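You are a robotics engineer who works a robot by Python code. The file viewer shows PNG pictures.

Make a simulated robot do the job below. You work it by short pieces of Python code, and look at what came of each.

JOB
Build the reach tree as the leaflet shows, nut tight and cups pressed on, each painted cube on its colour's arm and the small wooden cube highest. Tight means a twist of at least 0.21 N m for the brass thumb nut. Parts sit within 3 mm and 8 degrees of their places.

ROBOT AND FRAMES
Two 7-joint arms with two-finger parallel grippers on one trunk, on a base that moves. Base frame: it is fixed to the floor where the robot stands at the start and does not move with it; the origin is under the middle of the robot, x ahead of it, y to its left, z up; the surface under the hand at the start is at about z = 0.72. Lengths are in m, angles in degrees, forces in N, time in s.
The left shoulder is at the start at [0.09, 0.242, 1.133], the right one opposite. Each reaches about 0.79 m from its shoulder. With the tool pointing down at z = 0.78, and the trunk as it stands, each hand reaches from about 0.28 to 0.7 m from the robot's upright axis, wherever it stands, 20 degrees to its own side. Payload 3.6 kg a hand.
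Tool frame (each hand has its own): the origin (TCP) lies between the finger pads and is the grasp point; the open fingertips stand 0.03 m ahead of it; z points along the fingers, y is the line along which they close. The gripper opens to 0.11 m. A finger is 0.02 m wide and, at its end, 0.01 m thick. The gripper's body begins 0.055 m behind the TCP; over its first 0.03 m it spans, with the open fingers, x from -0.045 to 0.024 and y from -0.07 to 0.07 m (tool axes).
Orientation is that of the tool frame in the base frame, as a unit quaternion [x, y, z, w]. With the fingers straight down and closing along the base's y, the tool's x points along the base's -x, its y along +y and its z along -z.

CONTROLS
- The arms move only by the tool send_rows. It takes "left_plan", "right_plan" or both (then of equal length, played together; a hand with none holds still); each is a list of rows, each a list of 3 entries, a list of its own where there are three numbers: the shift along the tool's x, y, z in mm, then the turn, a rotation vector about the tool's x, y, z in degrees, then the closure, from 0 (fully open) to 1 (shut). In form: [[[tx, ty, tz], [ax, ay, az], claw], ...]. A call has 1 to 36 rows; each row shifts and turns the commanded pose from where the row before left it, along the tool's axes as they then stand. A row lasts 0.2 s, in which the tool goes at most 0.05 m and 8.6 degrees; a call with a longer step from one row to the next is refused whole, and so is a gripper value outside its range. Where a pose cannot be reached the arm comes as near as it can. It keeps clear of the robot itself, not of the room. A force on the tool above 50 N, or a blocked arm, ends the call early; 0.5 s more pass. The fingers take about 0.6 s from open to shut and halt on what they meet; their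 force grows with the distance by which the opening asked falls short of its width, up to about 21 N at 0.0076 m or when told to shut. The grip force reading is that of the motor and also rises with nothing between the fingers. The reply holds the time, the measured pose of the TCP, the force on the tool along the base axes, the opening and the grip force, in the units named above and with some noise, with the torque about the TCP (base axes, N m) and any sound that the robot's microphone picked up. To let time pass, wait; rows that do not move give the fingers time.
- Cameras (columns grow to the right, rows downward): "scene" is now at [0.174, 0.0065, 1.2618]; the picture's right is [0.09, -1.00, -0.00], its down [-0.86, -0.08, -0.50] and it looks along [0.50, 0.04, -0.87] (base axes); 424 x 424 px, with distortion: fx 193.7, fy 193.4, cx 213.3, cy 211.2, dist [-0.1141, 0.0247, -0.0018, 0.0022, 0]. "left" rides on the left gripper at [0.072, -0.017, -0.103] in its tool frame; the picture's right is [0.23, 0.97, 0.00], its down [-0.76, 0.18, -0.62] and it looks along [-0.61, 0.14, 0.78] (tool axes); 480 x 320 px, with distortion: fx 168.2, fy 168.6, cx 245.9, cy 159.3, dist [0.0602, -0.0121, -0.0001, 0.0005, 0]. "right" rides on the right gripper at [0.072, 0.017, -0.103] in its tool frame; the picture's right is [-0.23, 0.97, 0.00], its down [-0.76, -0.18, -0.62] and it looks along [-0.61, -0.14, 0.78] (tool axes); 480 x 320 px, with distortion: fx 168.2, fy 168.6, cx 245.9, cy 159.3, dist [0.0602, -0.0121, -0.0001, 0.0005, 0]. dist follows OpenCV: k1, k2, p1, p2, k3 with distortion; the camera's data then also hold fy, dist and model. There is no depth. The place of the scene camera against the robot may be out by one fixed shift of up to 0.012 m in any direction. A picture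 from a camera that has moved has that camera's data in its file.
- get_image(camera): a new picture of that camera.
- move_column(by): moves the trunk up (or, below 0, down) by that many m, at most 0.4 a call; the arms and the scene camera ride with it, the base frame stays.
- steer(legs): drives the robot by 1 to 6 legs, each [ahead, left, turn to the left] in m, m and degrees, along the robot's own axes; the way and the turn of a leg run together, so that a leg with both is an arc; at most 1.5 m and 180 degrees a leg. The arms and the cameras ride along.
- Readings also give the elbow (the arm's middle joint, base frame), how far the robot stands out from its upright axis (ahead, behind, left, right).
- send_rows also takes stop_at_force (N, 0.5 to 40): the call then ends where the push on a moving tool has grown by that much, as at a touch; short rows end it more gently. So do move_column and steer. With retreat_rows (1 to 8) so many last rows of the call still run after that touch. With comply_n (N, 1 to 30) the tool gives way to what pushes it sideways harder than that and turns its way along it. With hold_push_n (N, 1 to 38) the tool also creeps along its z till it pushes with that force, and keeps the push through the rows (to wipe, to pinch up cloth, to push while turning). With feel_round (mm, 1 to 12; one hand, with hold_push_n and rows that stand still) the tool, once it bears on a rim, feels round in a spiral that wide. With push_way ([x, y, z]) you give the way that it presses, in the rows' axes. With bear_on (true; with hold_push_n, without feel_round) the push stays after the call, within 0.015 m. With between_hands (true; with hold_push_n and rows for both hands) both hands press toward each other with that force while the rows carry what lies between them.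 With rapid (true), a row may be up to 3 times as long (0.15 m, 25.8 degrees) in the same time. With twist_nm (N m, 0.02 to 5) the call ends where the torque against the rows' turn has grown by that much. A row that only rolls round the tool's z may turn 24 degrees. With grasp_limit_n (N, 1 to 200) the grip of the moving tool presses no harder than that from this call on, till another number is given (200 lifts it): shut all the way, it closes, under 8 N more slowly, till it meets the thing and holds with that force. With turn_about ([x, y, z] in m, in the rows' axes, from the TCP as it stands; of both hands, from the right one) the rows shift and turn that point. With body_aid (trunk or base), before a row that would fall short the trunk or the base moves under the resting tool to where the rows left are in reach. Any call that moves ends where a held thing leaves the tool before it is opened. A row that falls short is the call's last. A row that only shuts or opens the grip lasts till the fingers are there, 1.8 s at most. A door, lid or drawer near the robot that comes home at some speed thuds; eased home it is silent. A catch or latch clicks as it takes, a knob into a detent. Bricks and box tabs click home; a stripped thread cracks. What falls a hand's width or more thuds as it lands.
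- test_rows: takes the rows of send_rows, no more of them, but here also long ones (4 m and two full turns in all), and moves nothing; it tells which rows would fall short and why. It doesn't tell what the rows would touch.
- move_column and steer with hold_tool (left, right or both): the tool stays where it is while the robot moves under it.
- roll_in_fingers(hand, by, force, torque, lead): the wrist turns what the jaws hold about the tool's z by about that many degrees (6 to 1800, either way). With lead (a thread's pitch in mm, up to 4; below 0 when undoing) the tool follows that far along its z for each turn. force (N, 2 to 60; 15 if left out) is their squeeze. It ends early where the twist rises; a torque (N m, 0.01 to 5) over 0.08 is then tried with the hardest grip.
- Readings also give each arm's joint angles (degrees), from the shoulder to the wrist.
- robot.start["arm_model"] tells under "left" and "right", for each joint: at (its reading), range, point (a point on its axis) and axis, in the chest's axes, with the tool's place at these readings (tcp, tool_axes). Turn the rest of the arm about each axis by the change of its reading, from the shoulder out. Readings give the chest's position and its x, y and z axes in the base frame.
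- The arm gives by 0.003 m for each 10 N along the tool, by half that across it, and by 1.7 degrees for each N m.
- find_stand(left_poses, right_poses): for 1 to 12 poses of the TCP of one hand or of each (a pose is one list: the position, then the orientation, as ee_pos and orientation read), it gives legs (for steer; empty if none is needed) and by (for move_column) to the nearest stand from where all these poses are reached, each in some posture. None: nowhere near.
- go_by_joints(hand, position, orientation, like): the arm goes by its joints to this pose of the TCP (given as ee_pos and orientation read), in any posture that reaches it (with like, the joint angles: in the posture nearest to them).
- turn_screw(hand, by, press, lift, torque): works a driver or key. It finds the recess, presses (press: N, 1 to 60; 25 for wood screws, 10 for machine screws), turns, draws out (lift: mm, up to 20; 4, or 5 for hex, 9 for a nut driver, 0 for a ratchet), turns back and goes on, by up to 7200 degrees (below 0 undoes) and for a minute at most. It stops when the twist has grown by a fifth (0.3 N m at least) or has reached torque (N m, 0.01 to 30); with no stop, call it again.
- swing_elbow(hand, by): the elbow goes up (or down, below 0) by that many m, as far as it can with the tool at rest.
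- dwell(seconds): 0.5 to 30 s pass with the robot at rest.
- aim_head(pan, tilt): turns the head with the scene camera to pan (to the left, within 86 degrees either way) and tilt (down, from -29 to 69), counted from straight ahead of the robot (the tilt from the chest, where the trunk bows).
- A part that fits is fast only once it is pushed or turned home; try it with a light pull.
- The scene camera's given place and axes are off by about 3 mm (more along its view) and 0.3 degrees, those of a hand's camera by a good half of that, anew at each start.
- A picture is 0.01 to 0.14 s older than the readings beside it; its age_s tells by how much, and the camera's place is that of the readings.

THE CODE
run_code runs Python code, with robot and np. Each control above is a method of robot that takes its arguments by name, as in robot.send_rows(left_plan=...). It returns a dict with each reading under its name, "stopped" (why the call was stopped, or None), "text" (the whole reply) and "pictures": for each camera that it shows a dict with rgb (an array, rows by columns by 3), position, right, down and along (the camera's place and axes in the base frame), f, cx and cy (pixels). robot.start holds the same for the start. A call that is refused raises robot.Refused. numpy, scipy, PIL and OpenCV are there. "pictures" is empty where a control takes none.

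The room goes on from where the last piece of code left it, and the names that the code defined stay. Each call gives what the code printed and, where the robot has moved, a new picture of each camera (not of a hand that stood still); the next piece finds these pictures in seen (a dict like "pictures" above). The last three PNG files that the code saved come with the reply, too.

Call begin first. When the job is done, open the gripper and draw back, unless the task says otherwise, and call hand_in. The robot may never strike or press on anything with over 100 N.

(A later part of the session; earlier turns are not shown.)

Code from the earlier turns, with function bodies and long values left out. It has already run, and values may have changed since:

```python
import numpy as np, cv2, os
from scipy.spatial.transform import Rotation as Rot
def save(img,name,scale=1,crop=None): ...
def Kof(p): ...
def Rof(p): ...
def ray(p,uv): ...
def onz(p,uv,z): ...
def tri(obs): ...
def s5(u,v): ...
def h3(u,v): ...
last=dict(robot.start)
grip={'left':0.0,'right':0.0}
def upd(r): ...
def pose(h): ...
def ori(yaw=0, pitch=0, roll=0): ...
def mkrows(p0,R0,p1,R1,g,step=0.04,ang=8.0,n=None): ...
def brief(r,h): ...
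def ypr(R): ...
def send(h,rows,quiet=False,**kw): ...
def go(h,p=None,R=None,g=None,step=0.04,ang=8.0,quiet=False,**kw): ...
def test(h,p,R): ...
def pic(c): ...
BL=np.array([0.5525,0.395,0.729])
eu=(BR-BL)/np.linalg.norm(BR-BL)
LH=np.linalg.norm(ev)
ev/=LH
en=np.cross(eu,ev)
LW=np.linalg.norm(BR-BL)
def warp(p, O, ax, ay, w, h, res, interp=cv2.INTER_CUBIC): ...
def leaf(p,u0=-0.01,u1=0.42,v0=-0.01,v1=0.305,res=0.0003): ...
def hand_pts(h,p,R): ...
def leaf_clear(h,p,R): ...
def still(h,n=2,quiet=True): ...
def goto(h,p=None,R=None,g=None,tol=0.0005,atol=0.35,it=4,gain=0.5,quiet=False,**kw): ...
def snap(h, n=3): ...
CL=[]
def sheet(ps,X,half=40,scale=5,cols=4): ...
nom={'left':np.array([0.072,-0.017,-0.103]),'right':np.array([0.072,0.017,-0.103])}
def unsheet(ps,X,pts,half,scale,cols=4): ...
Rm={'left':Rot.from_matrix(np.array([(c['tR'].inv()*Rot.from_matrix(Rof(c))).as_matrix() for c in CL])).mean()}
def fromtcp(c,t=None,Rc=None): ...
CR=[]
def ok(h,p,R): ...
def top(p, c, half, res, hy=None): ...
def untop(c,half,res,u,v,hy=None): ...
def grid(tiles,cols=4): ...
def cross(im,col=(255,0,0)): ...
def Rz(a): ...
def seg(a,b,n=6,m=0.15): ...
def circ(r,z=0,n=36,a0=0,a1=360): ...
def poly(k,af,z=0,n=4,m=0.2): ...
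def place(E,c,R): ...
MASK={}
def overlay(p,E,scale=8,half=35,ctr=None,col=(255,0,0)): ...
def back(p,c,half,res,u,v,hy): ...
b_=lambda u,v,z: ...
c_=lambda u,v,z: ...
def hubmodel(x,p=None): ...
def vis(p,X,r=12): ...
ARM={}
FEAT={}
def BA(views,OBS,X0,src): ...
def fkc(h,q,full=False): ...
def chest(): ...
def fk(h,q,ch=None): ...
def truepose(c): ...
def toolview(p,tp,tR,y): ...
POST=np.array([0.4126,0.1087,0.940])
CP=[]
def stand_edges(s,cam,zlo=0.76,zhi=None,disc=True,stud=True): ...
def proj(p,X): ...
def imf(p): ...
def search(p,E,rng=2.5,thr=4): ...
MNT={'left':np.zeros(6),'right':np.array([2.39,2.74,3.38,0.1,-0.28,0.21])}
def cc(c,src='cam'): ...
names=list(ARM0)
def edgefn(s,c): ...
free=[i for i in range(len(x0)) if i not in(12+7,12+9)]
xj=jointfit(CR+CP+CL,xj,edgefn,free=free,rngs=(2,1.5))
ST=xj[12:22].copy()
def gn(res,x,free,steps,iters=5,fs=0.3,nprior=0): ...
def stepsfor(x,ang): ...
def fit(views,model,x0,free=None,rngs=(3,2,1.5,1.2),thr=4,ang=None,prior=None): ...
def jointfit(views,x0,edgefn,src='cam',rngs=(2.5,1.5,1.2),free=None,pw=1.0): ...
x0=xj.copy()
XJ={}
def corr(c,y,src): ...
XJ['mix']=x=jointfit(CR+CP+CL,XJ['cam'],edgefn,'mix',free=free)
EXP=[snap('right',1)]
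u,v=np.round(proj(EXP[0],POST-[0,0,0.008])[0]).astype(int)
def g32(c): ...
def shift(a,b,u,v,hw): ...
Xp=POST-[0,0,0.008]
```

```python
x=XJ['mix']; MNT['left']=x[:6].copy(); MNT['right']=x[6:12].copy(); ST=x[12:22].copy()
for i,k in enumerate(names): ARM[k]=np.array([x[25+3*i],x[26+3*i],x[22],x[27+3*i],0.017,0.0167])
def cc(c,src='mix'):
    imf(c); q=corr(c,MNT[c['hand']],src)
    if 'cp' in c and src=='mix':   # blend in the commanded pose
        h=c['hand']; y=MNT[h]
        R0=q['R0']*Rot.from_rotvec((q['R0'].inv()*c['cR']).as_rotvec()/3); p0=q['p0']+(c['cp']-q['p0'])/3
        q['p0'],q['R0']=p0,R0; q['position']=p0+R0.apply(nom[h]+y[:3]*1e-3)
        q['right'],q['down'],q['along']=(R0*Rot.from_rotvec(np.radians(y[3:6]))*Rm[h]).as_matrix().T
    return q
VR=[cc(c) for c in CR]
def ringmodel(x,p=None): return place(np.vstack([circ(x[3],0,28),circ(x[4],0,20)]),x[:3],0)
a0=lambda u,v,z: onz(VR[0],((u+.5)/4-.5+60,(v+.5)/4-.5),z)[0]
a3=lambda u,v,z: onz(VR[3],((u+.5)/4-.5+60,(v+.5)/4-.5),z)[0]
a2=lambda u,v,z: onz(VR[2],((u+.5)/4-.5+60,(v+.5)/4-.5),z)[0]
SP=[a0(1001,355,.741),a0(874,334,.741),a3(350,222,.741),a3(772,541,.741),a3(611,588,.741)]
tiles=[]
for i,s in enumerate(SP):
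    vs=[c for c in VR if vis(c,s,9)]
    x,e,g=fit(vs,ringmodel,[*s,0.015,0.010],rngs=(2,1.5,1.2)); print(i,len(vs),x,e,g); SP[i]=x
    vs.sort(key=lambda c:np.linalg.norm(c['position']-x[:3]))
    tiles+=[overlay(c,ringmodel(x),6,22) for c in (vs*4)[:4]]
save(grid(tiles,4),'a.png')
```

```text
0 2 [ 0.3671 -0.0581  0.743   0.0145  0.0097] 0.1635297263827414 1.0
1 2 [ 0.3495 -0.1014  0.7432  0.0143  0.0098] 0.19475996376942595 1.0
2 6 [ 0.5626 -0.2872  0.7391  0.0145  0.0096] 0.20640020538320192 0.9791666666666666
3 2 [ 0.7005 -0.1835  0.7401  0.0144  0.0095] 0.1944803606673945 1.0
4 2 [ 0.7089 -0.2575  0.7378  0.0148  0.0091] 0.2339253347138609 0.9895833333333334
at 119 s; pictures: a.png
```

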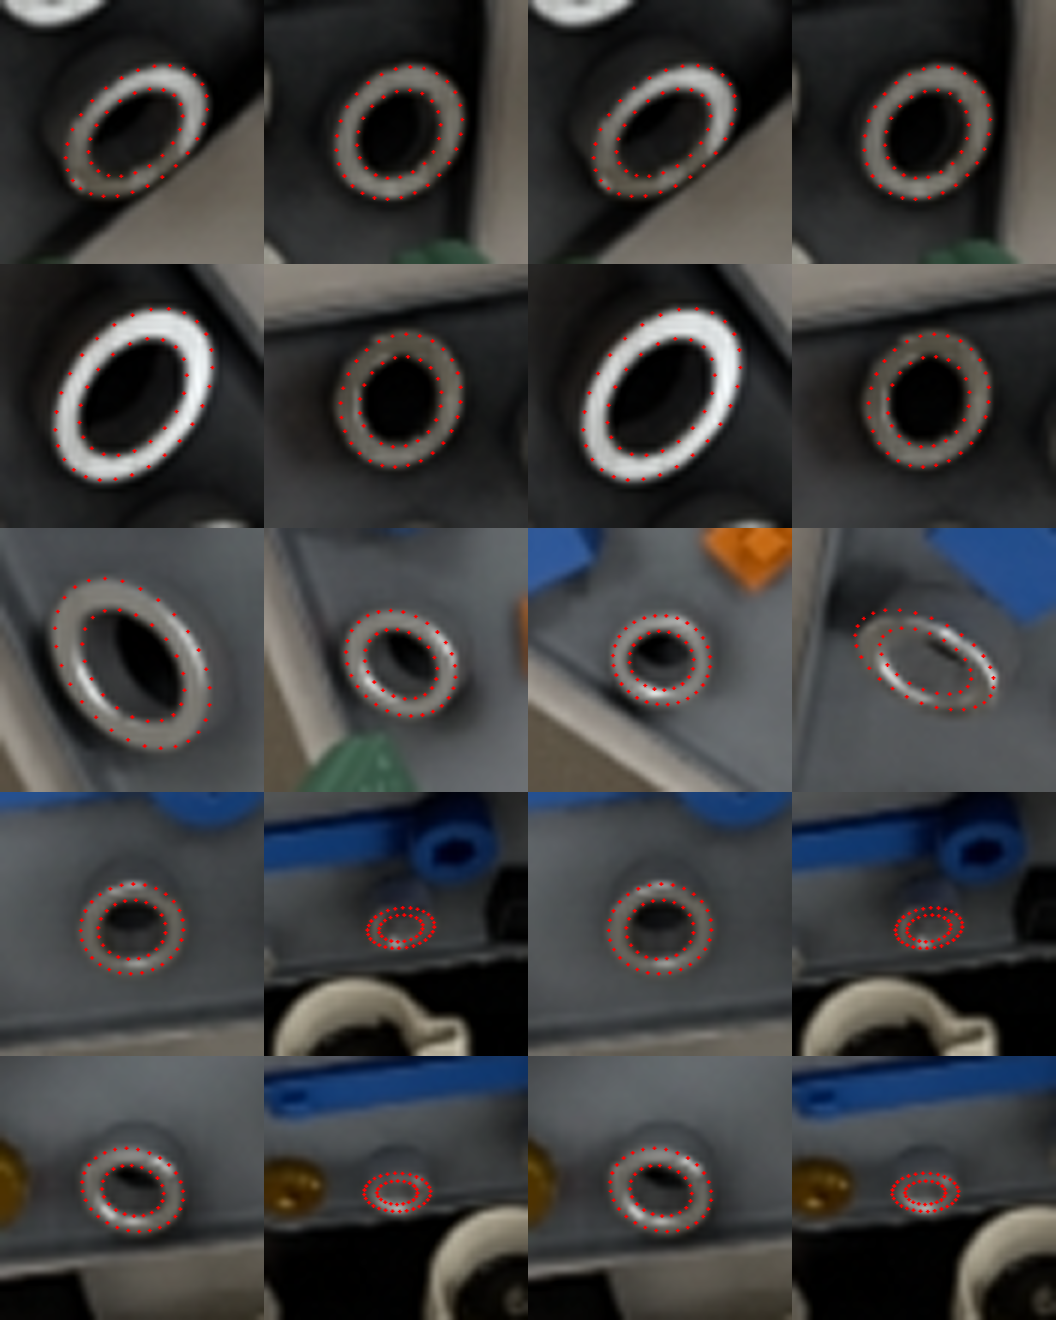

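```python
cmd={h:pose(h) for h in('left','right')}; resid={'left':[],'right':[]}
def note_res(h):
    p,R=pose(h); resid[h].append(np.r_[p-cmd[h][0],(R*cmd[h][1].inv()).as_rotvec()])
def resync(h,n=8,show=True):
    if not resid[h]: return
    m=np.mean(resid[h][-n:],0); cmd[h]=(cmd[h][0]+m[:3],Rot.from_rotvec(m[3:])*cmd[h][1]); k=len(resid[h][-n:]); resid[h]=[a-m for a in resid[h][-n:]]
    if show: print('resync',h,k,np.round(m[:3]*1000,1),np.round(np.degrees(m[3:]),2))
def extra(r):
    t=[l for l in r['text'].split('\n') if not any(l.startswith(k) for k in('t:','left_','right_','trunk travel','robot x','stands out','chest ','head pan','left joints','right joints'))]
    if t: print('   >>',' | '.join(t))
def mv(h,p=None,R=None,g=None,step=0.04,ang=8.0,quiet=True,hold=0,check=True,**kw):
    p0,R0=cmd[h]; p=p0 if p is None else np.array(p,float); R=R0 if R is None else R
    if g is not None: grip[h]=g
    rows=mkrows(p0,R0,p,R,grip[h],step,ang)+[[[0,0,0],[0,0,0],float(grip[h])]]*hold
    if check and (np.linalg.norm(p-p0)>0.03 or (R0.inv()*R).magnitude()>0.1):
        t=robot.test_rows(**{h+'_plan':mkrows(p0,R0,p,R,grip[h])[:36]})
        if 'every row' not in t['text']: raise RuntimeError(t['text'])
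    for i in range(0,len(rows),36):
        r=upd(robot.send_rows(**{h+'_plan':rows[i:i+36]},**kw))
        if r['stopped']: break
    if r['stopped']: cmd[h]=pose(h); resid[h]=[]
    else: cmd[h]=(p,R)
    note_res(h); e=resid[h][-1]
    if not quiet or r['stopped'] or np.linalg.norm(e[:3])>0.004 or np.linalg.norm(e[3:])>0.02: brief(r,h); print('   err',np.round(e[:3]*1000,1),np.round(np.degrees(e[3:]),1))
    extra(r)
    return r
def rel(h,d,**kw): return mv(h,cmd[h][0]+np.array(d,float),**kw)
def snap(h,n=2):
    ims=[];ps=[];Rs=[];tp=[];tq=[]
    for i in range(n):
        still(h,1); p=pic(h); ims.append(p['rgb'].astype(float)); ps.append(p['position']); Rs.append(Rof(p))
        a,b=pose(h); tp.append(a); tq.append(b.as_quat())
    q=dict(p); q['rgb']=np.clip(np.mean(ims,0)+.5,0,255).astype(np.uint8); q['position']=np.mean(ps,0)
    M=Rot.from_matrix(np.array(Rs)).mean().as_matrix(); q['right'],q['down'],q['along']=M.T
    q['tp']=np.mean(tp,0); q['tR']=Rot.from_quat(np.array(tq)).mean(); q['hand']=h; q['cp'],q['cR']=cmd[h]
    q['mask']=MASK[h] if last[h+'_gripper_width']>0.1 else None
    return cc(q)
mv('right',[0.45,0.0,1.03],ori(-20,-10)); mv('right',[0.5,-0.15,0.98],ori(0,0)); mv('right',[0.55,-0.2,0.95],ori(0,20)); W1=snap('right')
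mv('right',[0.6,-0.2,0.90],ori(0,20)); mv('right',[0.63,-0.2,0.88],ori(0,20)); W2=snap('right')
print(np.round(np.array(resid['right'])*1000,1)); resync('right')
save(W1,'a.png',3,(0,0,480,220)); save(W2,'b.png',3,(0,0,480,220))
```

```text
[[ 1.3  1.6 -0.7 -5.1  5.3  4.5]
 [ 0.6 -1.2  0.3  2.   6.   6. ]
 [-0.6 -0.8  0.1 -2.3  3.3  1.6]
 [-0.6 -0.4 -0.3 -2.   3.3 -0.3]
 [-1.5 -1.7 -0.2 -2.   3.3 -0.3]]
resync right 5 [-0.2 -0.5 -0.2] [-0.11  0.24  0.13]
at 126 s; pictures: scene, right, a.png, b.png
```

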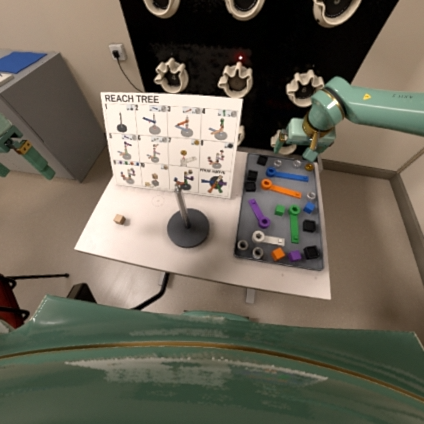

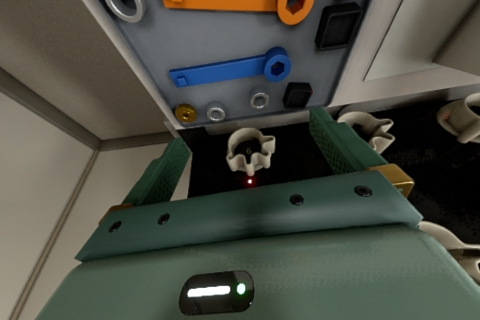

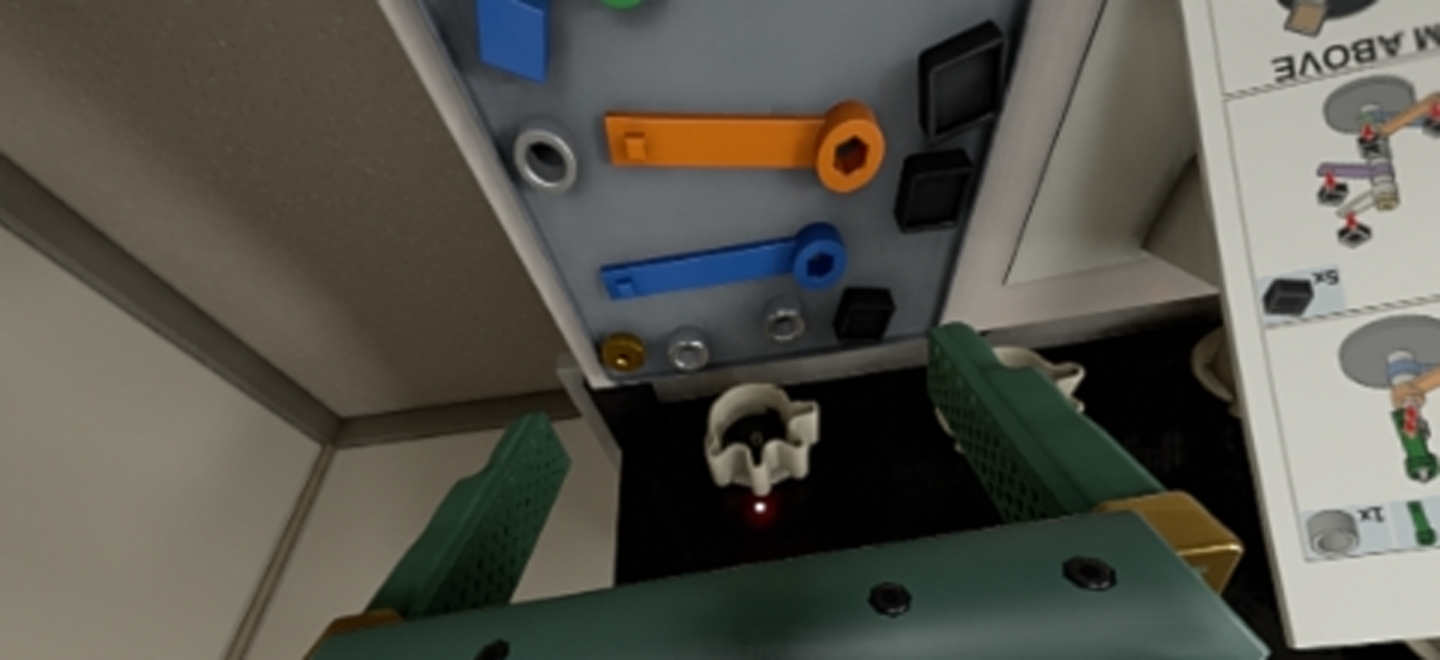

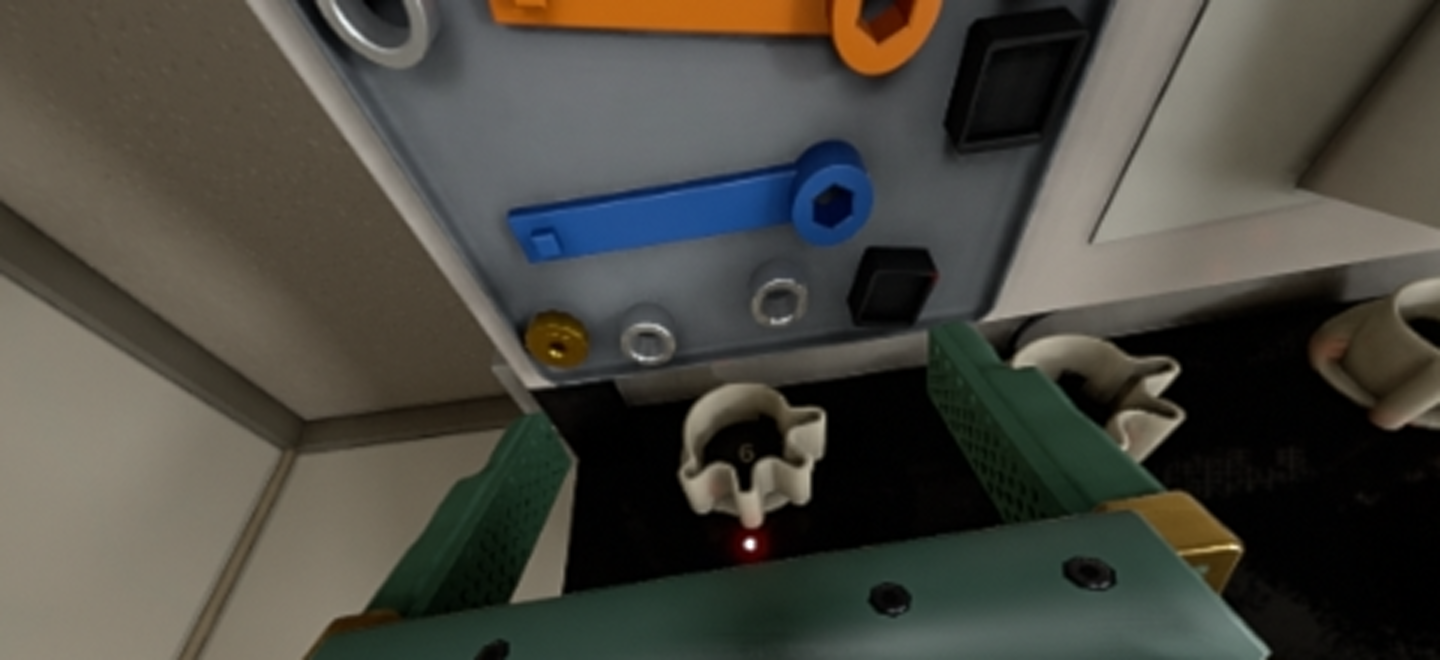

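```python
print('lamp',tri([(W1,h3(759,507)),(W2,h3(750,544))]))
print('holder tip',tri([(W1,h3(762,490)),(W2,h3(752,523))]))
print('tray far right corner',tri([(W1,h3(598,388)),(W2,h3(530,388))]))
print('nut',tri([(W1,h3(622,357)),(W2,h3(556,347)),(VR[2],((572+.5)/4-.5+60,(765+.5)/4-.5))]))
VR+= [W1,W2]
for i in(2,3,4):
    vs=[c for c in VR if vis(c,SP[i][:3],9) and np.linalg.norm(c['position']-SP[i][:3])<0.42]
    x,e,g=fit(vs,ringmodel,[*SP[i][:3],0.0145,0.0097],[0,1,2],rngs=(2,1.5,1.2)); print(i,len(vs),x,e,g); SP[i]=x
```

```text
lamp (array([ 0.8398, -0.2321,  0.8054]), [[0.1, 0.0], [-0.2, -0.1]])
holder tip (array([ 0.8188, -0.2256,  0.8007]), [[-0.0, -0.0], [0.0, 0.0]])
tray far right corner (array([ 0.726 , -0.3369,  0.7352]), [[-0.0, -0.1], [0.0, 0.2]])
nut (array([ 0.6971, -0.3035,  0.7392]), [[0.1, 0.0], [-0.0, -0.3], [-0.1, 0.1]])
2 7 [ 0.5626 -0.2871  0.7392  0.0145  0.0097] 0.26673635601221113 0.9434523809523809
3 3 [ 0.7006 -0.1833  0.7403  0.0145  0.0097] 0.23577119040182185 1.0
4 3 [ 0.707  -0.2557  0.7406  0.0145  0.0097] 0.22023015075176183 0.9930555555555556
at 126 s; pictures: none, as the robot has not moved
```

```python
def boxedges(c,R,size,cam,sil=False,n=5):
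    # c: centre of the top face; size (sx,sy,h)
    R=Rz(R) if np.isscalar(R) else (R.as_matrix() if isinstance(R,Rot) else R)
    hs=np.array(size)/2; ctr=np.array(c)-R[:,2]*hs[2]; v=R.T@(cam-ctr); E=[]
    for ax in range(3):
        a,b=[i for i in range(3) if i!=ax]
        for sa in(-1,1):
            for sb in(-1,1):
                P=np.zeros(3);P[a]=sa*hs[a];P[b]=sb*hs[b]; Q=P.copy(); P[ax]=-hs[ax];Q[ax]=hs[ax]
                va=sa*v[a]>hs[a]; vb=sb*v[b]>hs[b]
                e=place(seg(P,Q,n,0.2),ctr,R)
                if not((va!=vb) if sil else (va or vb)): e[:,2]+=50
                E.append(e)
    return np.vstack(E)
def cupmodel(x,p): return boxedges(x[:3],x[3],(x[4],x[4],x[5]),p['position'],True)
def cubemodel(x,p): return boxedges(x[:3],x[3],(x[4],x[4],x[4]),p['position'])
CUP=[[*c_(465,100,.742),-17],[*c_(322,378,.742),-10],[*c_(296,550,.742),8],[*b_(972,500,.742),-8],[*b_(955,793,.742),12]]
tiles=[]
for i,s in enumerate(CUP):
    vs=[c for c in VR if vis(c,s[:3],13) and np.linalg.norm(c['position']-s[:3])<0.36]
    x,e,g=fit(vs,cupmodel,[*s,0.033,0.018],rngs=(3,2,1.5,1.2),ang=[3]); print('cup',i,len(vs),x,round(e,2),g); CUP[i]=x
    vs.sort(key=lambda c:np.linalg.norm(c['position']-x[:3]))
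    tiles+=[overlay(c,cupmodel(x,c),5,28,ctr=x[:3]) for c in (vs*4)[:2]]
CUBE={}
for k in('green','blue','purple','orange'):
    X,a,_=FEAT['cube_'+k]
    vs=[c for c in VR if vis(c,X,11) and np.linalg.norm(c['position']-X)<0.36]
    x,e,g=fit(vs,cubemodel,[*X,a,0.024],rngs=(3,2,1.5,1.2),ang=[3]); print(k,len(vs),x,round(e,2),g); CUBE[k]=x
    vs.sort(key=lambda c:np.linalg.norm(c['position']-x[:3]))
    tiles+=[overlay(c,cubemodel(x,c),5,28,ctr=x[:3]) for c in (vs*4)[:2]]
save(grid(tiles,6),'a.png')
```

```text
cup 0 2 [  0.7178  -0.1254   0.7378 -18.398    0.0332   0.0229] 0.09 0.5
cup 1 5 [ 0.6329 -0.0883  0.7415 -8.5858  0.0317  0.0163] 0.18 0.4666666666666667
cup 2 4 [ 0.5836 -0.0809  0.7408  6.6248  0.0324  0.0155] 0.17 0.475
cup 3 6 [ 0.4485 -0.2635  0.7455 -7.4926  0.0325  0.0051] 0.2 0.48055555555555557
cup 4 4 [ 0.3632 -0.2645  0.7412 12.0862  0.0347  0.0165] 0.23 0.37916666666666665
green 6 [  0.495   -0.1727   0.7488 -11.563    0.0241] 0.18 0.6111111111111112
blue 5 [  0.5134  -0.2709   0.7491 -30.7752   0.0244] 0.17 0.6366666666666667
purple 3 [ 0.346  -0.2063  0.7461 15.6348  0.0244] 0.26 0.6055555555555555
orange 3 [ 0.3517 -0.1613  0.7496 30.6335  0.024 ] 0.34 0.3611111111111111
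at 126 s; pictures: a.png
```

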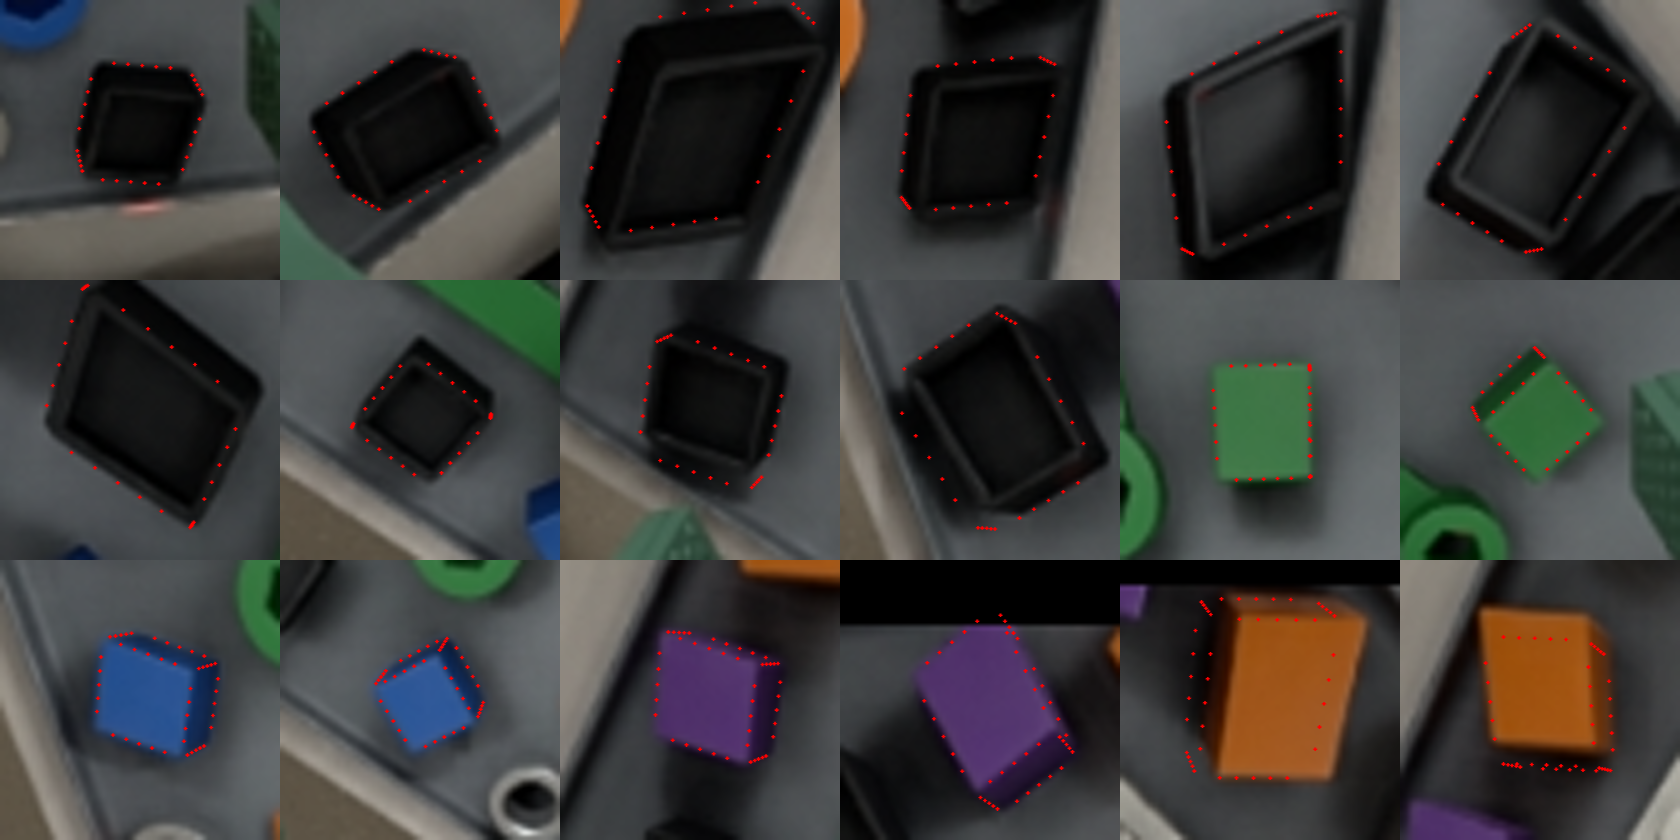

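```python
FLOOR=0.7238; TABLE=0.7215
CUBE['orange'][:2]=a0(722,370,0.7485)[:2]; CUBE['purple'][:2]=a0(597,393,0.7485)[:2]
ALEN={'blue':0.125,'orange':0.110,'green':0.095,'purple':0.080,'white':0.065}
OBJ={}
def dirv(a): return np.array([np.cos(np.radians(a)),np.sin(np.radians(a)),0])
def set_arm(k,c,yaw,z0):
    c=np.array(c[:2]); d=dirv(yaw)[:2]; Ln=ALEN[k]+0.012
    OBJ[k]=[('c',c,0.017,z0,z0+0.02),('b',c+d*Ln/2,yaw,Ln/2,0.011,z0,z0+0.009),('b',c+d*ALEN[k],yaw,0.005,0.005,z0,z0+0.015)]
for k in names: set_arm(k,ARM[k],ARM[k][3],FLOOR)
for i,s in enumerate(SP): OBJ['sp%d'%i]=[('c',s[:2],0.0145,FLOOR,0.7415)]
for i,s in enumerate(CUP): OBJ['cup%d'%i]=[('b',s[:2],s[3],0.0175,0.0175,FLOOR,0.7425)]
for k,s in CUBE.items(): OBJ['cube_'+k]=[('b',s[:2],s[3],0.0125,0.0125,FLOOR,0.749)]
OBJ['nut']=[('c',np.array([0.6971,-0.3035]),0.017,FLOOR,0.739)]
TC=np.array([0.532,-0.1835]); ty=-5
OBJ['rim']=[('b',TC+dirv(ty)[:2]*s*0.208,ty,0.002,0.13,TABLE,0.734) for s in(-1,1)]+[('b',TC+dirv(ty+90)[:2]*s*0.13,ty,0.208,0.002,TABLE,0.734) for s in(-1,1)]
OBJ['floor']=[('b',TC,ty,0.208,0.13,0.6,FLOOR)]
OBJ['table']=[('b',np.array([0.52,0.05]),ty,0.25,0.39,0.6,TABLE)]
OBJ['disc']=[('c',ST[:2],0.065,TABLE,0.736)]
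OBJ['post']=[('c',ST[:2],0.0093,0.73,0.923),('c',ST[:2],0.004,0.73,0.941)]
OBJ['wall']=[('b',np.array([0.9,0]),0,0.1,1,0,2)]
OBJ['wood']=[('b',np.array([0.418,0.331]),0,0.018,0.018,TABLE,0.747)]
def sdf(o,X):
    d=X[:,:2]-o[1]
    if o[0]=='c': a=np.linalg.norm(d,axis=1)-o[2]
    else:
        q=np.abs(d@Rz(o[2])[:2,:2])-[o[3],o[4]]; a=np.linalg.norm(np.maximum(q,0),axis=1)+np.minimum(q.max(1),0)
    b=np.maximum(o[-2]-X[:,2],X[:,2]-o[-1]); q=np.c_[a,b]
    return np.linalg.norm(np.maximum(q,0),axis=1)+np.minimum(q.max(1),0)
def boxpts(x0,x1,y0,y1,z0,z1,s):
    g=np.stack(np.meshgrid(*[np.linspace(a,b,max(2,int(np.ceil(abs(b-a)/s))+1)) for a,b in((x0,x1),(y0,y1),(z0,z1))],indexing='ij'),-1)
    m=np.ones(g.shape[:3],bool); m[1:-1,1:-1,1:-1]=False; return g[m]
_hp={}
def handcloud(h,w):
    key=(h,round(w,4))
    if key in _hp: return _hp[key]
    D={}
    D['fing']=np.vstack([boxpts(-0.0105,0.0105,s*w/2,s*(w/2+0.0105),0.008,0.03,0.002) for s in(-1,1)]+[boxpts(-0.011,0.011,s*w/2,s*(w/2+0.02),-0.04,0.008,0.003) for s in(-1,1)]+[boxpts(-0.018,0.018,s*w/2,s*(w/2+0.022),-0.055,-0.038,0.004) for s in(-1,1)])
    D['body']=np.vstack([boxpts(-0.045,0.024,-0.03,0.03,-0.09,-0.054,0.005),boxpts(-0.028,0.025,-0.07,0.07,-0.105,-0.054,0.005)])
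    a=np.linspace(0,2*np.pi,32); D['wrist']=np.array([(r*np.cos(t),r*np.sin(t),z) for z,r in[(-0.11,.034),(-0.125,.034),(-0.14,.034),(-0.155,.04),(-0.17,.048),(-0.186,.05),(-0.2,.05),(-0.22,.04)] for t in a])
    C=boxpts(-0.0135,0.0135,-0.0135,0.0135,-0.012,0.012,0.004); D['cam']=Rm[h].apply(C)+[0.080,np.sign(nom[h][1])*0.019,-0.109]
    D['cam']=np.vstack([D['cam'],boxpts(0.03,0.08,-0.005+nom[h][1]/2,0.005+nom[h][1]/2,-0.135,-0.11,0.005)])
    _hp[key]=D; return D
def clear(h,p,R,w,skip=(),n=4):
    out=[]
    for part,pts in handcloud(h,w).items():
        X=np.array(p)+R.apply(pts)
        for k,os_ in OBJ.items():
            if k in skip: continue
            out.append((round(min(sdf(o,X).min() for o in os_)*1000,1),part,k))
        Y=X-BL; u=Y@eu;v=Y@ev;nn=Y@en; q=np.c_[np.abs(u-LW/2)-LW/2-0.004,v-LH-0.004,nn]
        out.append((round((np.linalg.norm(np.maximum(q,0),axis=1)+np.minimum(q.max(1),0)).min()*1000,1),part,'leaflet'))
    out.sort(); return [(float(a),b,c) for a,b,c in out[:n]]
def sp_tcp(c,zb,yaw,pitch=45,b=0.0105):
    R=ori(yaw,pitch); a=0.01*np.cos(np.radians(pitch))
    tip=np.array([c[0],c[1],zb+b])+dirv(yaw)*a
    return tip-R.apply([0,0,0.03]),R
for i in(3,4,2):
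  for yaw in(-40,-20,-10,0,10,20,30,45,65):
    p,R=sp_tcp(SP[i],FLOOR,yaw); t=robot.test_rows(right_plan=mkrows(*cmd['right'],p,R,0.))
    print(i,yaw,clear('right',p,R,0.040,skip=('sp%d'%i,'floor','table'),n=3),'every row' in t['text'])
```

```text
3 -40 [(-0.3, 'fing', 'cup0'), (9.3, 'fing', 'blue'), (11.6, 'fing', 'rim')] True
3 -20 [(2.4, 'fing', 'cup0'), (13.0, 'fing', 'blue'), (17.6, 'cam', 'orange')] True
3 -10 [(5.6, 'fing', 'cup0'), (10.1, 'fing', 'blue'), (20.6, 'cam', 'orange')] True
3 0 [(7.0, 'fing', 'blue'), (9.3, 'fing', 'cup0'), (22.4, 'fing', 'rim')] True
3 10 [(3.0, 'fing', 'blue'), (9.1, 'fing', 'cup0'), (17.9, 'fing', 'rim')] True
3 20 [(-0.8, 'fing', 'blue'), (9.9, 'fing', 'cup0'), (14.3, 'fing', 'rim')] True
3 30 [(-1.7, 'fing', 'blue'), (11.6, 'fing', 'rim'), (11.8, 'fing', 'cup0')] True
3 45 [(-1.7, 'fing', 'blue'), (8.7, 'fing', 'rim'), (15.4, 'fing', 'sp4')] False
3 65 [(5.2, 'fing', 'blue'), (6.7, 'fing', 'rim'), (23.2, 'fing', 'sp4')] False
4 -40 [(0.0, 'fing', 'nut'), (1.8, 'fing', 'rim'), (16.1, 'fing', 'blue')] True
4 -20 [(0.8, 'fing', 'nut'), (7.9, 'fing', 'rim'), (14.2, 'fing', 'sp3')] True
4 -10 [(1.3, 'fing', 'nut'), (11.3, 'fing', 'rim'), (15.8, 'fing', 'sp3')] True
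4 0 [(0.3, 'fing', 'nut'), (11.3, 'fing', 'rim'), (19.0, 'fing', 'sp3')] True
4 10 [(-0.8, 'fing', 'nut'), (7.9, 'fing', 'rim'), (17.6, 'cam', 'sp2')] True
4 20 [(0.6, 'fing', 'nut'), (4.7, 'fing', 'rim'), (17.7, 'cam', 'sp2')] True
4 30 [(1.8, 'fing', 'rim'), (2.8, 'fing', 'nut'), (15.9, 'fing', 'blue')] False
4 45 [(-1.3, 'fing', 'rim'), (7.5, 'fing', 'nut'), (12.4, 'fing', 'blue')] False
4 65 [(-2.0, 'fing', 'rim'), (11.1, 'fing', 'blue'), (13.3, 'fing', 'nut')] False
2 -40 [(-0.4, 'fing', 'rim'), (3.8, 'fing', 'orange'), (7.5, 'fing', 'cube_blue')] True
2 -20 [(-1.9, 'fing', 'rim'), (3.3, 'fing', 'orange'), (13.7, 'fing', 'cube_blue')] False
2 -10 [(-1.6, 'fing', 'rim'), (3.4, 'fing', 'orange'), (10.0, 'fing', 'cube_blue')] False
2 0 [(-1.6, 'fing', 'rim'), (3.2, 'fing', 'orange'), (6.4, 'fing', 'cube_blue')] False
2 10 [(-2.0, 'fing', 'rim'), (3.6, 'fing', 'cube_blue'), (4.0, 'fing', 'orange')] False
2 20 [(-1.9, 'fing', 'rim'), (1.1, 'fing', 'cube_blue'), (5.2, 'fing', 'orange')] True
2 30 [(-1.9, 'fing', 'cube_blue'), (-0.9, 'fing', 'rim'), (7.1, 'fing', 'orange')] True
2 45 [(-4.8, 'fing', 'cube_blue'), (1.8, 'fing', 'rim'), (11.1, 'fing', 'orange')] True
2 65 [(-0.8, 'fing', 'cube_blue'), (7.4, 'fing', 'rim'), (18.5, 'fing', 'orange')] False
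at 126 s; pictures: scene
```

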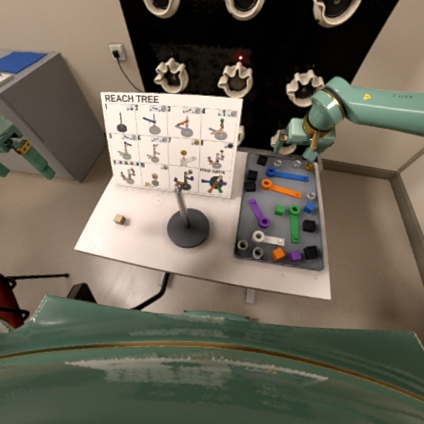

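```python
def gw(w): return float(np.clip(1-w/0.11,0,1))
mv('right',[0.69,-0.19,0.80],ori(-3,22)); V1=snap('right')
x,e,g=fit([V1],ringmodel,[*SP[3][:2],0.7408,0.0145,0.0097],[0,1],rngs=(3,2,1.5)); print(x,e,g)
t1=overlay(V1,ringmodel(x),8,30)
x4,e,g=fit([V1],ringmodel,[*SP[4][:2],0.7408,0.0145,0.0097],[0,1],rngs=(3,2,1.5)); print(x4,e,g)
p,R=sp_tcp(x,FLOOR,-3)
mv('right',p+[0,0,0.03],R,g=gw(0.042),quiet=False); V2=snap('right')
x2,e,g=fit([V1,V2],ringmodel,x,[0,1,2],rngs=(2,1.5)); print(x2,e,g)
save(np.hstack([t1,overlay(V2,ringmodel(x2),8,30)]),'a.png')
```

```text
[ 0.7002 -0.1828  0.7408  0.0145  0.0097] 0.1356419016759861 1.0
[ 0.7072 -0.2558  0.7408  0.0145  0.0097] 0.1373318911676869 0.9375
right t 128.8 p [ 0.6881 -0.1804  0.7862] yaw/tilt [-3.1 45.2  0.1] F [0.3, 0.0, 0.0] T [0.0, 0.0, 0.0] w 0.0419 gf 0.1 stop None
   err [2.1 1.6 0.7] [ 0.  -0.2 -0.1]
[ 0.6998 -0.1827  0.7412  0.0145  0.0097] 0.2455911883594796 1.0
at 129 s; pictures: scene, right, a.png
```

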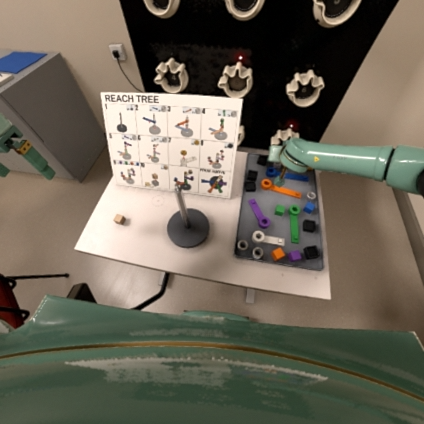

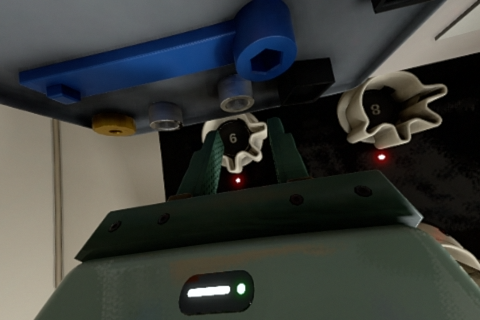

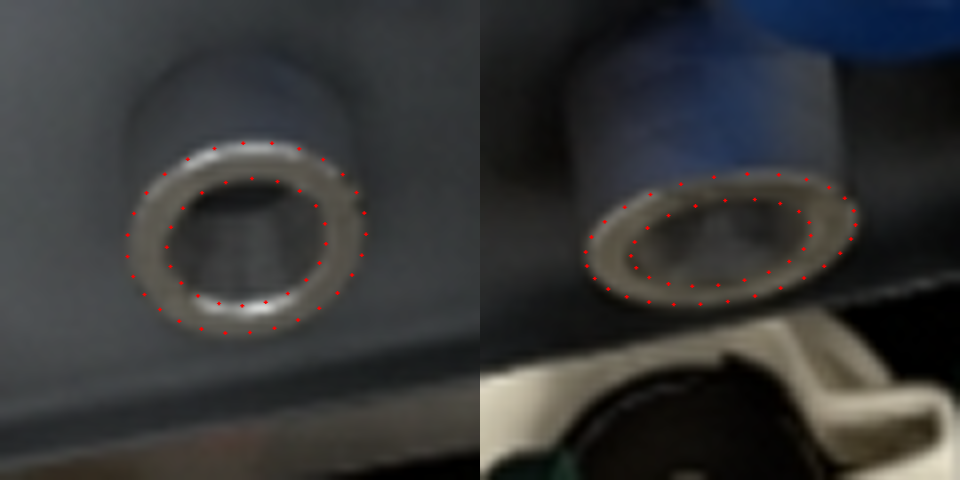

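```python
resync('right')
p,R=sp_tcp(x2,FLOOR,-3)
mv('right',p+[0,0,0.012],R); r=mv('right',p,R,stop_at_force=4,quiet=False); V3=snap('right')
def toolpts(v,E): return place(E,v['p0'],v['R0'])
def fingeredges(w): return np.vstack([seg([x,s*w/2,0.0],[x,s*w/2,0.03],7,0) for s in(-1,1) for x in(-0.01,0.01)]+[seg([-0.01,s*w/2,0.03],[0.01,s*w/2,0.03],5,0) for s in(-1,1)])
t1=overlay(V3,np.vstack([ringmodel(x2),toolpts(V3,fingeredges(last['right_gripper_width']))]),8,45)
if not r['stopped']:
    r=mv('right',g=1.0,hold=2,quiet=False); V4=snap('right')
    save(np.hstack([t1,overlay(V4,np.vstack([ringmodel(x2),toolpts(V4,fingeredges(last['right_gripper_width']))]),8,45)]),'a.png')
```

```text
resync right 7 [0.3 0.2 0.4] [-0.01 -0.05 -0.02]
right t 130.9 p [ 0.6875 -0.1822  0.7557] yaw/tilt [-3.3 45.2  0.1] F [-0.4, -0.2, 0.1] T [-0.01, -0.03, 0.0] w 0.0419 gf 0.1 stop None
   err [ 1.8 -0.2  0.2] [ 0.1 -0.2 -0.2]
right t 132.4 p [ 0.6871 -0.1824  0.7562] yaw/tilt [-3.1 45.2  0.1] F [1.0, 0.3, 0.1] T [-0.02, 0.0, 0.01] w 0.0283 gf 20.2 stop None
   err [ 1.4 -0.4  0.7] [ 0.  -0.2 -0.1]
at 133 s; pictures: scene, right, a.png
```

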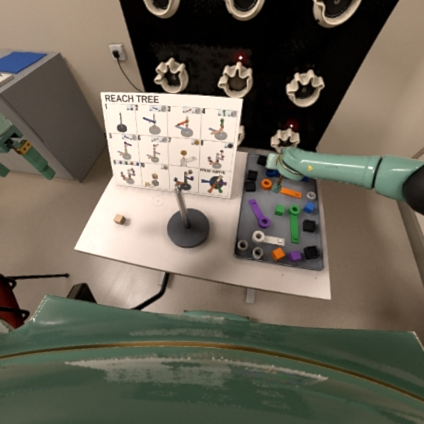

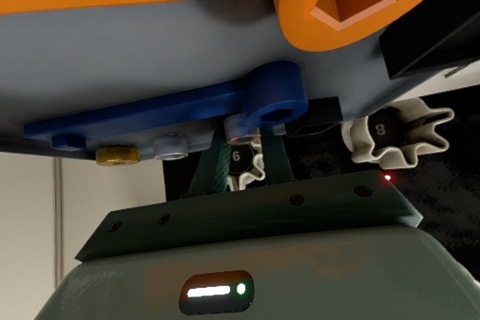

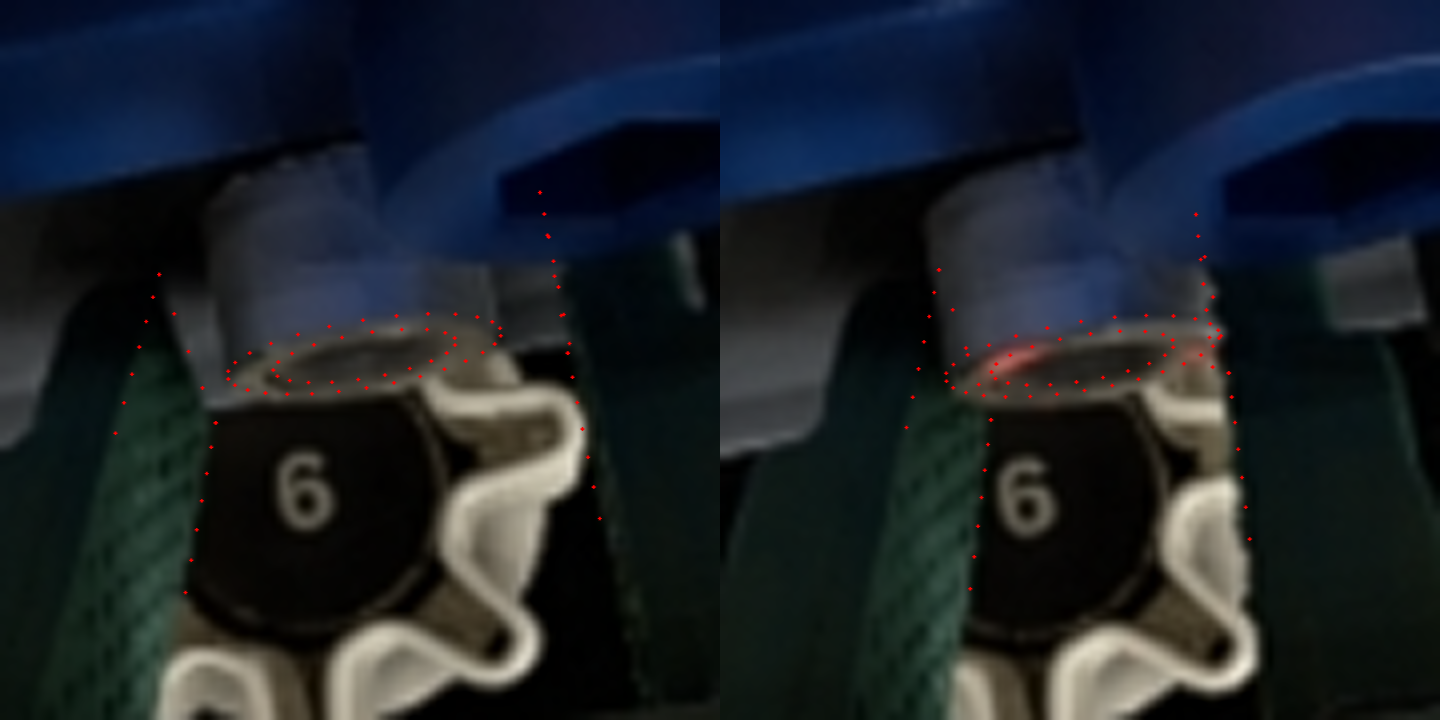

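```python
def tool_of(v,X): return v['R0'].inv().apply(np.array(X)-v['p0'])
SPH=0.018
held={'c':cmd['right'][1].inv().apply(np.array([x2[0],x2[1],0.7418])-cmd['right'][0]),'R':cmd['right'][1].inv()}
print(held['c'])
rel('right',[0,0,0.05]); rel('right',[-0.1,0,0.1])
def put(held,X,R): return np.array(X)-R.apply(held['c'])
R=ori(45,45)
for z in(0.98,0.754):
    p=put(held,[ST[0],ST[1],z],R); print(z,clear('right',p,R,0.045,skip=('sp3',)))
p=put(held,[ST[0],ST[1],0.975],R)
mv('right',[0.46,-0.08,1.0],ori(20,45))
rows=mkrows(*cmd['right'],p,R,1.)+mkrows(p,R,p-[0,0,0.225],R,1.)
print(robot.test_rows(right_plan=rows)['text'])
```

```text
[-0.0003 -0.      0.0197]
0.98 [(30.4, 'fing', 'post'), (98.6, 'body', 'post'), (146.7, 'cam', 'post'), (154.5, 'wrist', 'post')]
0.754 [(3.1, 'fing', 'disc'), (11.2, 'body', 'post'), (13.2, 'fing', 'post'), (17.6, 'fing', 'table')]
right hand would fall short: row 8, 9, 10, 11 (row 8: joint 5 at its end (1 is at the shoulder); short by 0.036 m and 0.0 degrees; another posture of the arm reaches the last pose; with body_aid the robot looks for a place from which the rows are in reach)
at 137 s; pictures: scene, right
```

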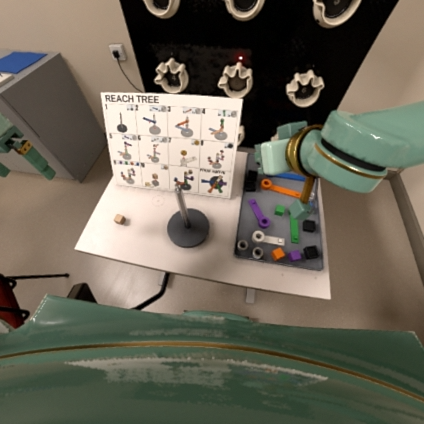

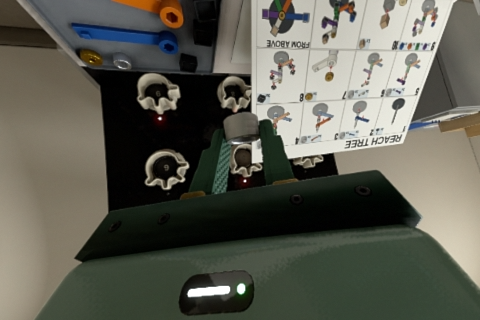

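```python
def path_ok(h,way,show=False):
    rows=[];p0,R0=cmd[h]
    for p,R in way:
        rows+=mkrows(p0,R0,p,R,grip[h],0.04,15); p0,R0=np.array(p,float),R
    t=robot.test_rows(**{h+'_plan':rows[:36]})['text']
    if show and 'every row' not in t: print('   ',len(rows),t[:260])
    return 'every row' in t
print(last['right_joint angles'],last['right_elbow'])
for yaw in(-20,0,15,30,60,70,80,90,100):
    R=ori(yaw,45); p=put(held,[ST[0],ST[1],0.975],R)
    print(yaw,path_ok('right',[(p,R),(p-[0,0,0.225],R)],True))
```

```text
[124.3, 35.2, -113.0, 138.4, -155.4, 80.6, -106.4] [0.3411, -0.401, 1.2299]
    12 right hand would fall short: row 9, 10, 11, 12 (row 9: joint 2, 5 at its end (1 is at the shoulder); short by 0.013 m and 0.0 degrees; no clear posture reaches the last pose from here; it does with the base 0.0 m ahead and 0.1 to the left; it does with the too
-20 False
    11 right hand would fall short: row 11 (row 11: joint 2, 5 at its end (1 is at the shoulder); short by 0.035 m and 0.0 degrees; another posture of the arm reaches the last pose; with body_aid the robot looks for a place from which the rows are in reach)
0 False
    11 right hand would fall short: row 11 (row 11: joint 2, 5 at its end (1 is at the shoulder); short by 0.034 m and 0.0 degrees; another posture of the arm reaches the last pose; with body_aid the robot looks for a place from which the rows are in reach)
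15 False
    11 right hand would fall short: row 9, 10, 11 (row 9: joint 2, 5 at its end (1 is at the shoulder); short by 0.011 m and 0.0 degrees; another posture of the arm reaches the last pose; with body_aid the robot looks for a place from which the rows are in reach)
30 False
    11 right hand would fall short: row 9, 10, 11 (row 9: joint 5 at its end (1 is at the shoulder); short by 0.036 m and 0.0 degrees; another posture of the arm reaches the last pose; with body_aid the robot looks for a place from which the rows are in reach)
60 False
70 True
80 True
90 True
100 True
at 137 s; pictures: scene
```

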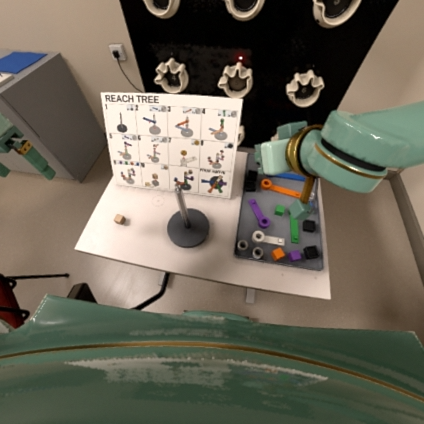

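```python
R=ori(76,45); p=put(held,[ST[0],ST[1],0.975],R)
for z in(0.975,0.76): print(clear('right',put(held,[ST[0],ST[1],z],R),R,0.045,skip=('sp3',)))
off=-dirv(76)*0.05
print(clear('right',p+off-[0,0,0.19],R,0.03,skip=('sp3',)))
mv('right',p+off,R); print(last['right_joint angles'],last['right_elbow'])
for i in range(8):
    r=rel('right',[0,0,-0.024],step=0.008); e=resid['right'][-1]
    print(np.round(cmd['right'][0][2],3),np.round(e[:3]*1000,1),np.round(np.degrees(e[3:]),2),last['right_joint angles'],last['right_wrist_force'])
rel('right',[0,0,0.192]); print(last['right_joint angles'])
```

```text
[(26.6, 'fing', 'post'), (94.9, 'body', 'post'), (144.8, 'cam', 'post'), (151.1, 'wrist', 'post')]
[(9.1, 'fing', 'disc'), (11.2, 'body', 'post'), (13.2, 'fing', 'post'), (23.6, 'fing', 'table')]
[(29.2, 'fing', 'post'), (34.1, 'fing', 'disc'), (48.6, 'fing', 'table'), (60.9, 'cam', 'sp0')]
[121.5, 26.0, -113.3, 127.9, -124.1, 33.4, -144.7] [0.3675, -0.3552, 1.2253]
0.965 [-0.1  0.2 -1.9] [-0.01 -0.2  -0.16] [117.6, 25.7, -113.8, 127.6, -130.5, 34.4, -142.5] [-0.1, 1.2, -0.6]
0.941 [ 0.2  0.5 -1.6] [-0.01 -0.2  -0.16] [113.2, 25.4, -114.5, 126.7, -136.4, 35.0, -141.1] [-0.6, 0.0, -0.2]
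0.917 [ 0.5  0.6 -0.1] [ 0.07 -0.14 -0.12] [109.1, 25.3, -115.2, 125.6, -141.3, 35.4, -140.3] [0.3, -0.9, -0.1]
0.893 [ 0.8  0.2 -0.5] [-0.01 -0.2  -0.16] [104.9, 25.0, -115.8, 124.0, -146.0, 35.7, -139.8] [0.2, 0.0, -0.4]
0.869 [-0.3  1.  -0.2] [-0.01 -0.2  -0.16] [100.9, 24.7, -116.4, 122.1, -149.9, 35.5, -139.7] [-0.6, -0.1, -0.9]
0.845 [ 0.6 -0.6 -1.1] [ 0.07 -0.14 -0.12] [96.8, 24.5, -116.8, 119.9, -153.6, 35.0, -139.6] [-0.8, 0.1, -0.4]
0.821 [ 1.1 -0.1 -0.5] [-0.01 -0.2  -0.16] [93.0, 24.1, -117.2, 117.0, -156.4, 33.8, -139.8] [-0.2, 0.3, -0.2]
0.797 [ 0.8 -0.6 -0. ] [ 0.07 -0.14 -0.12] [89.2, 23.8, -117.5, 114.2, -159.1, 32.6, -139.9] [0.0, -0.6, 0.2]
[122.5, 25.7, -113.5, 127.9, -123.5, 32.9, -144.3]
at 149 s; pictures: scene, right
```

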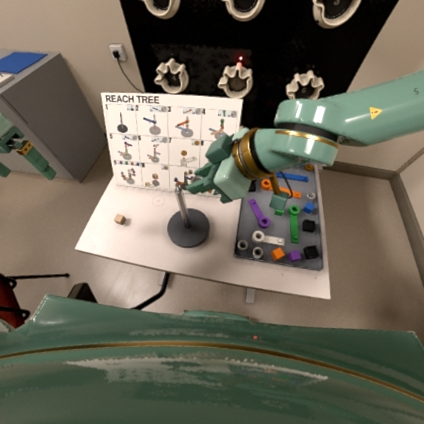

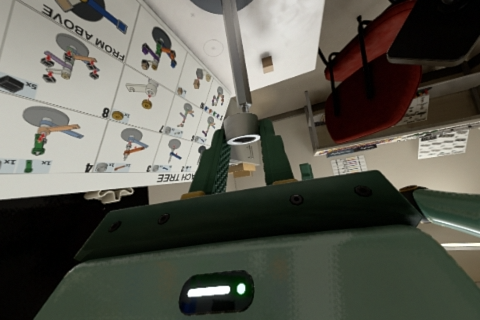

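```python
resync('right',10)
def handgap(pl,Rl,wl,pr,Rr,wr):
    from scipy.spatial import cKDTree
    A=np.array(pl)+Rl.apply(np.vstack(list(handcloud('left',wl).values()))[::3]); B=np.array(pr)+Rr.apply(np.vstack(list(handcloud('right',wr).values()))[::3])
    return round(cKDTree(A).query(B)[0].min(),3)
R=ori(82,45); p=put(held,[ST[0],ST[1],0.968],R)
mv('right',p,R)
pl,Rl=np.array([0.375,0.175,1.0]),ori(0,-5)
print(handgap(pl,Rl,0.11,p,R,0.03),clear('left',pl,Rl,0.11))
mv('left',[0.37,0.28,1.02],Rl); mv('left',pl,Rl); resync('left')
A=snap('left'); B=snap('right')
def heldring(h): return cmd[h][0]+cmd[h][1].apply(held['c'])
def cyl_sil(c,r,z0,z1,cam,n=4):
    v=cam-np.array([c[0],c[1],0]); d=np.linalg.norm(v[:2]); b=np.arctan2(v[1],v[0]); da=np.arccos(min(1,r/d))
    return np.vstack([seg([c[0]+r*np.cos(b+s*da),c[1]+r*np.sin(b+s*da),z0],[c[0]+r*np.cos(b+s*da),c[1]+r*np.sin(b+s*da),z1],n,0) for s in(-1,1)])
X=heldring('right')
save(np.hstack([overlay(v,np.vstack([ringmodel([*X,0.015,0.01]),stand_edges(ST,v['position'])]),8,45,ctr=X-[0,0,0.02]) for v in(A,B)]),'a.png')
```

```text
resync right 10 [ 0.1 -0.1 -0.9] [ 0.02 -0.18 -0.14]
0.001 [(38.4, 'fing', 'post'), (110.4, 'body', 'post'), (170.6, 'wrist', 'post'), (186.7, 'cam', 'post')]
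resync left 2 [ 0.4 -2.6  0.1] [ 0.3  -0.24  0.27]
at 154 s; pictures: scene, right, left, a.png
```

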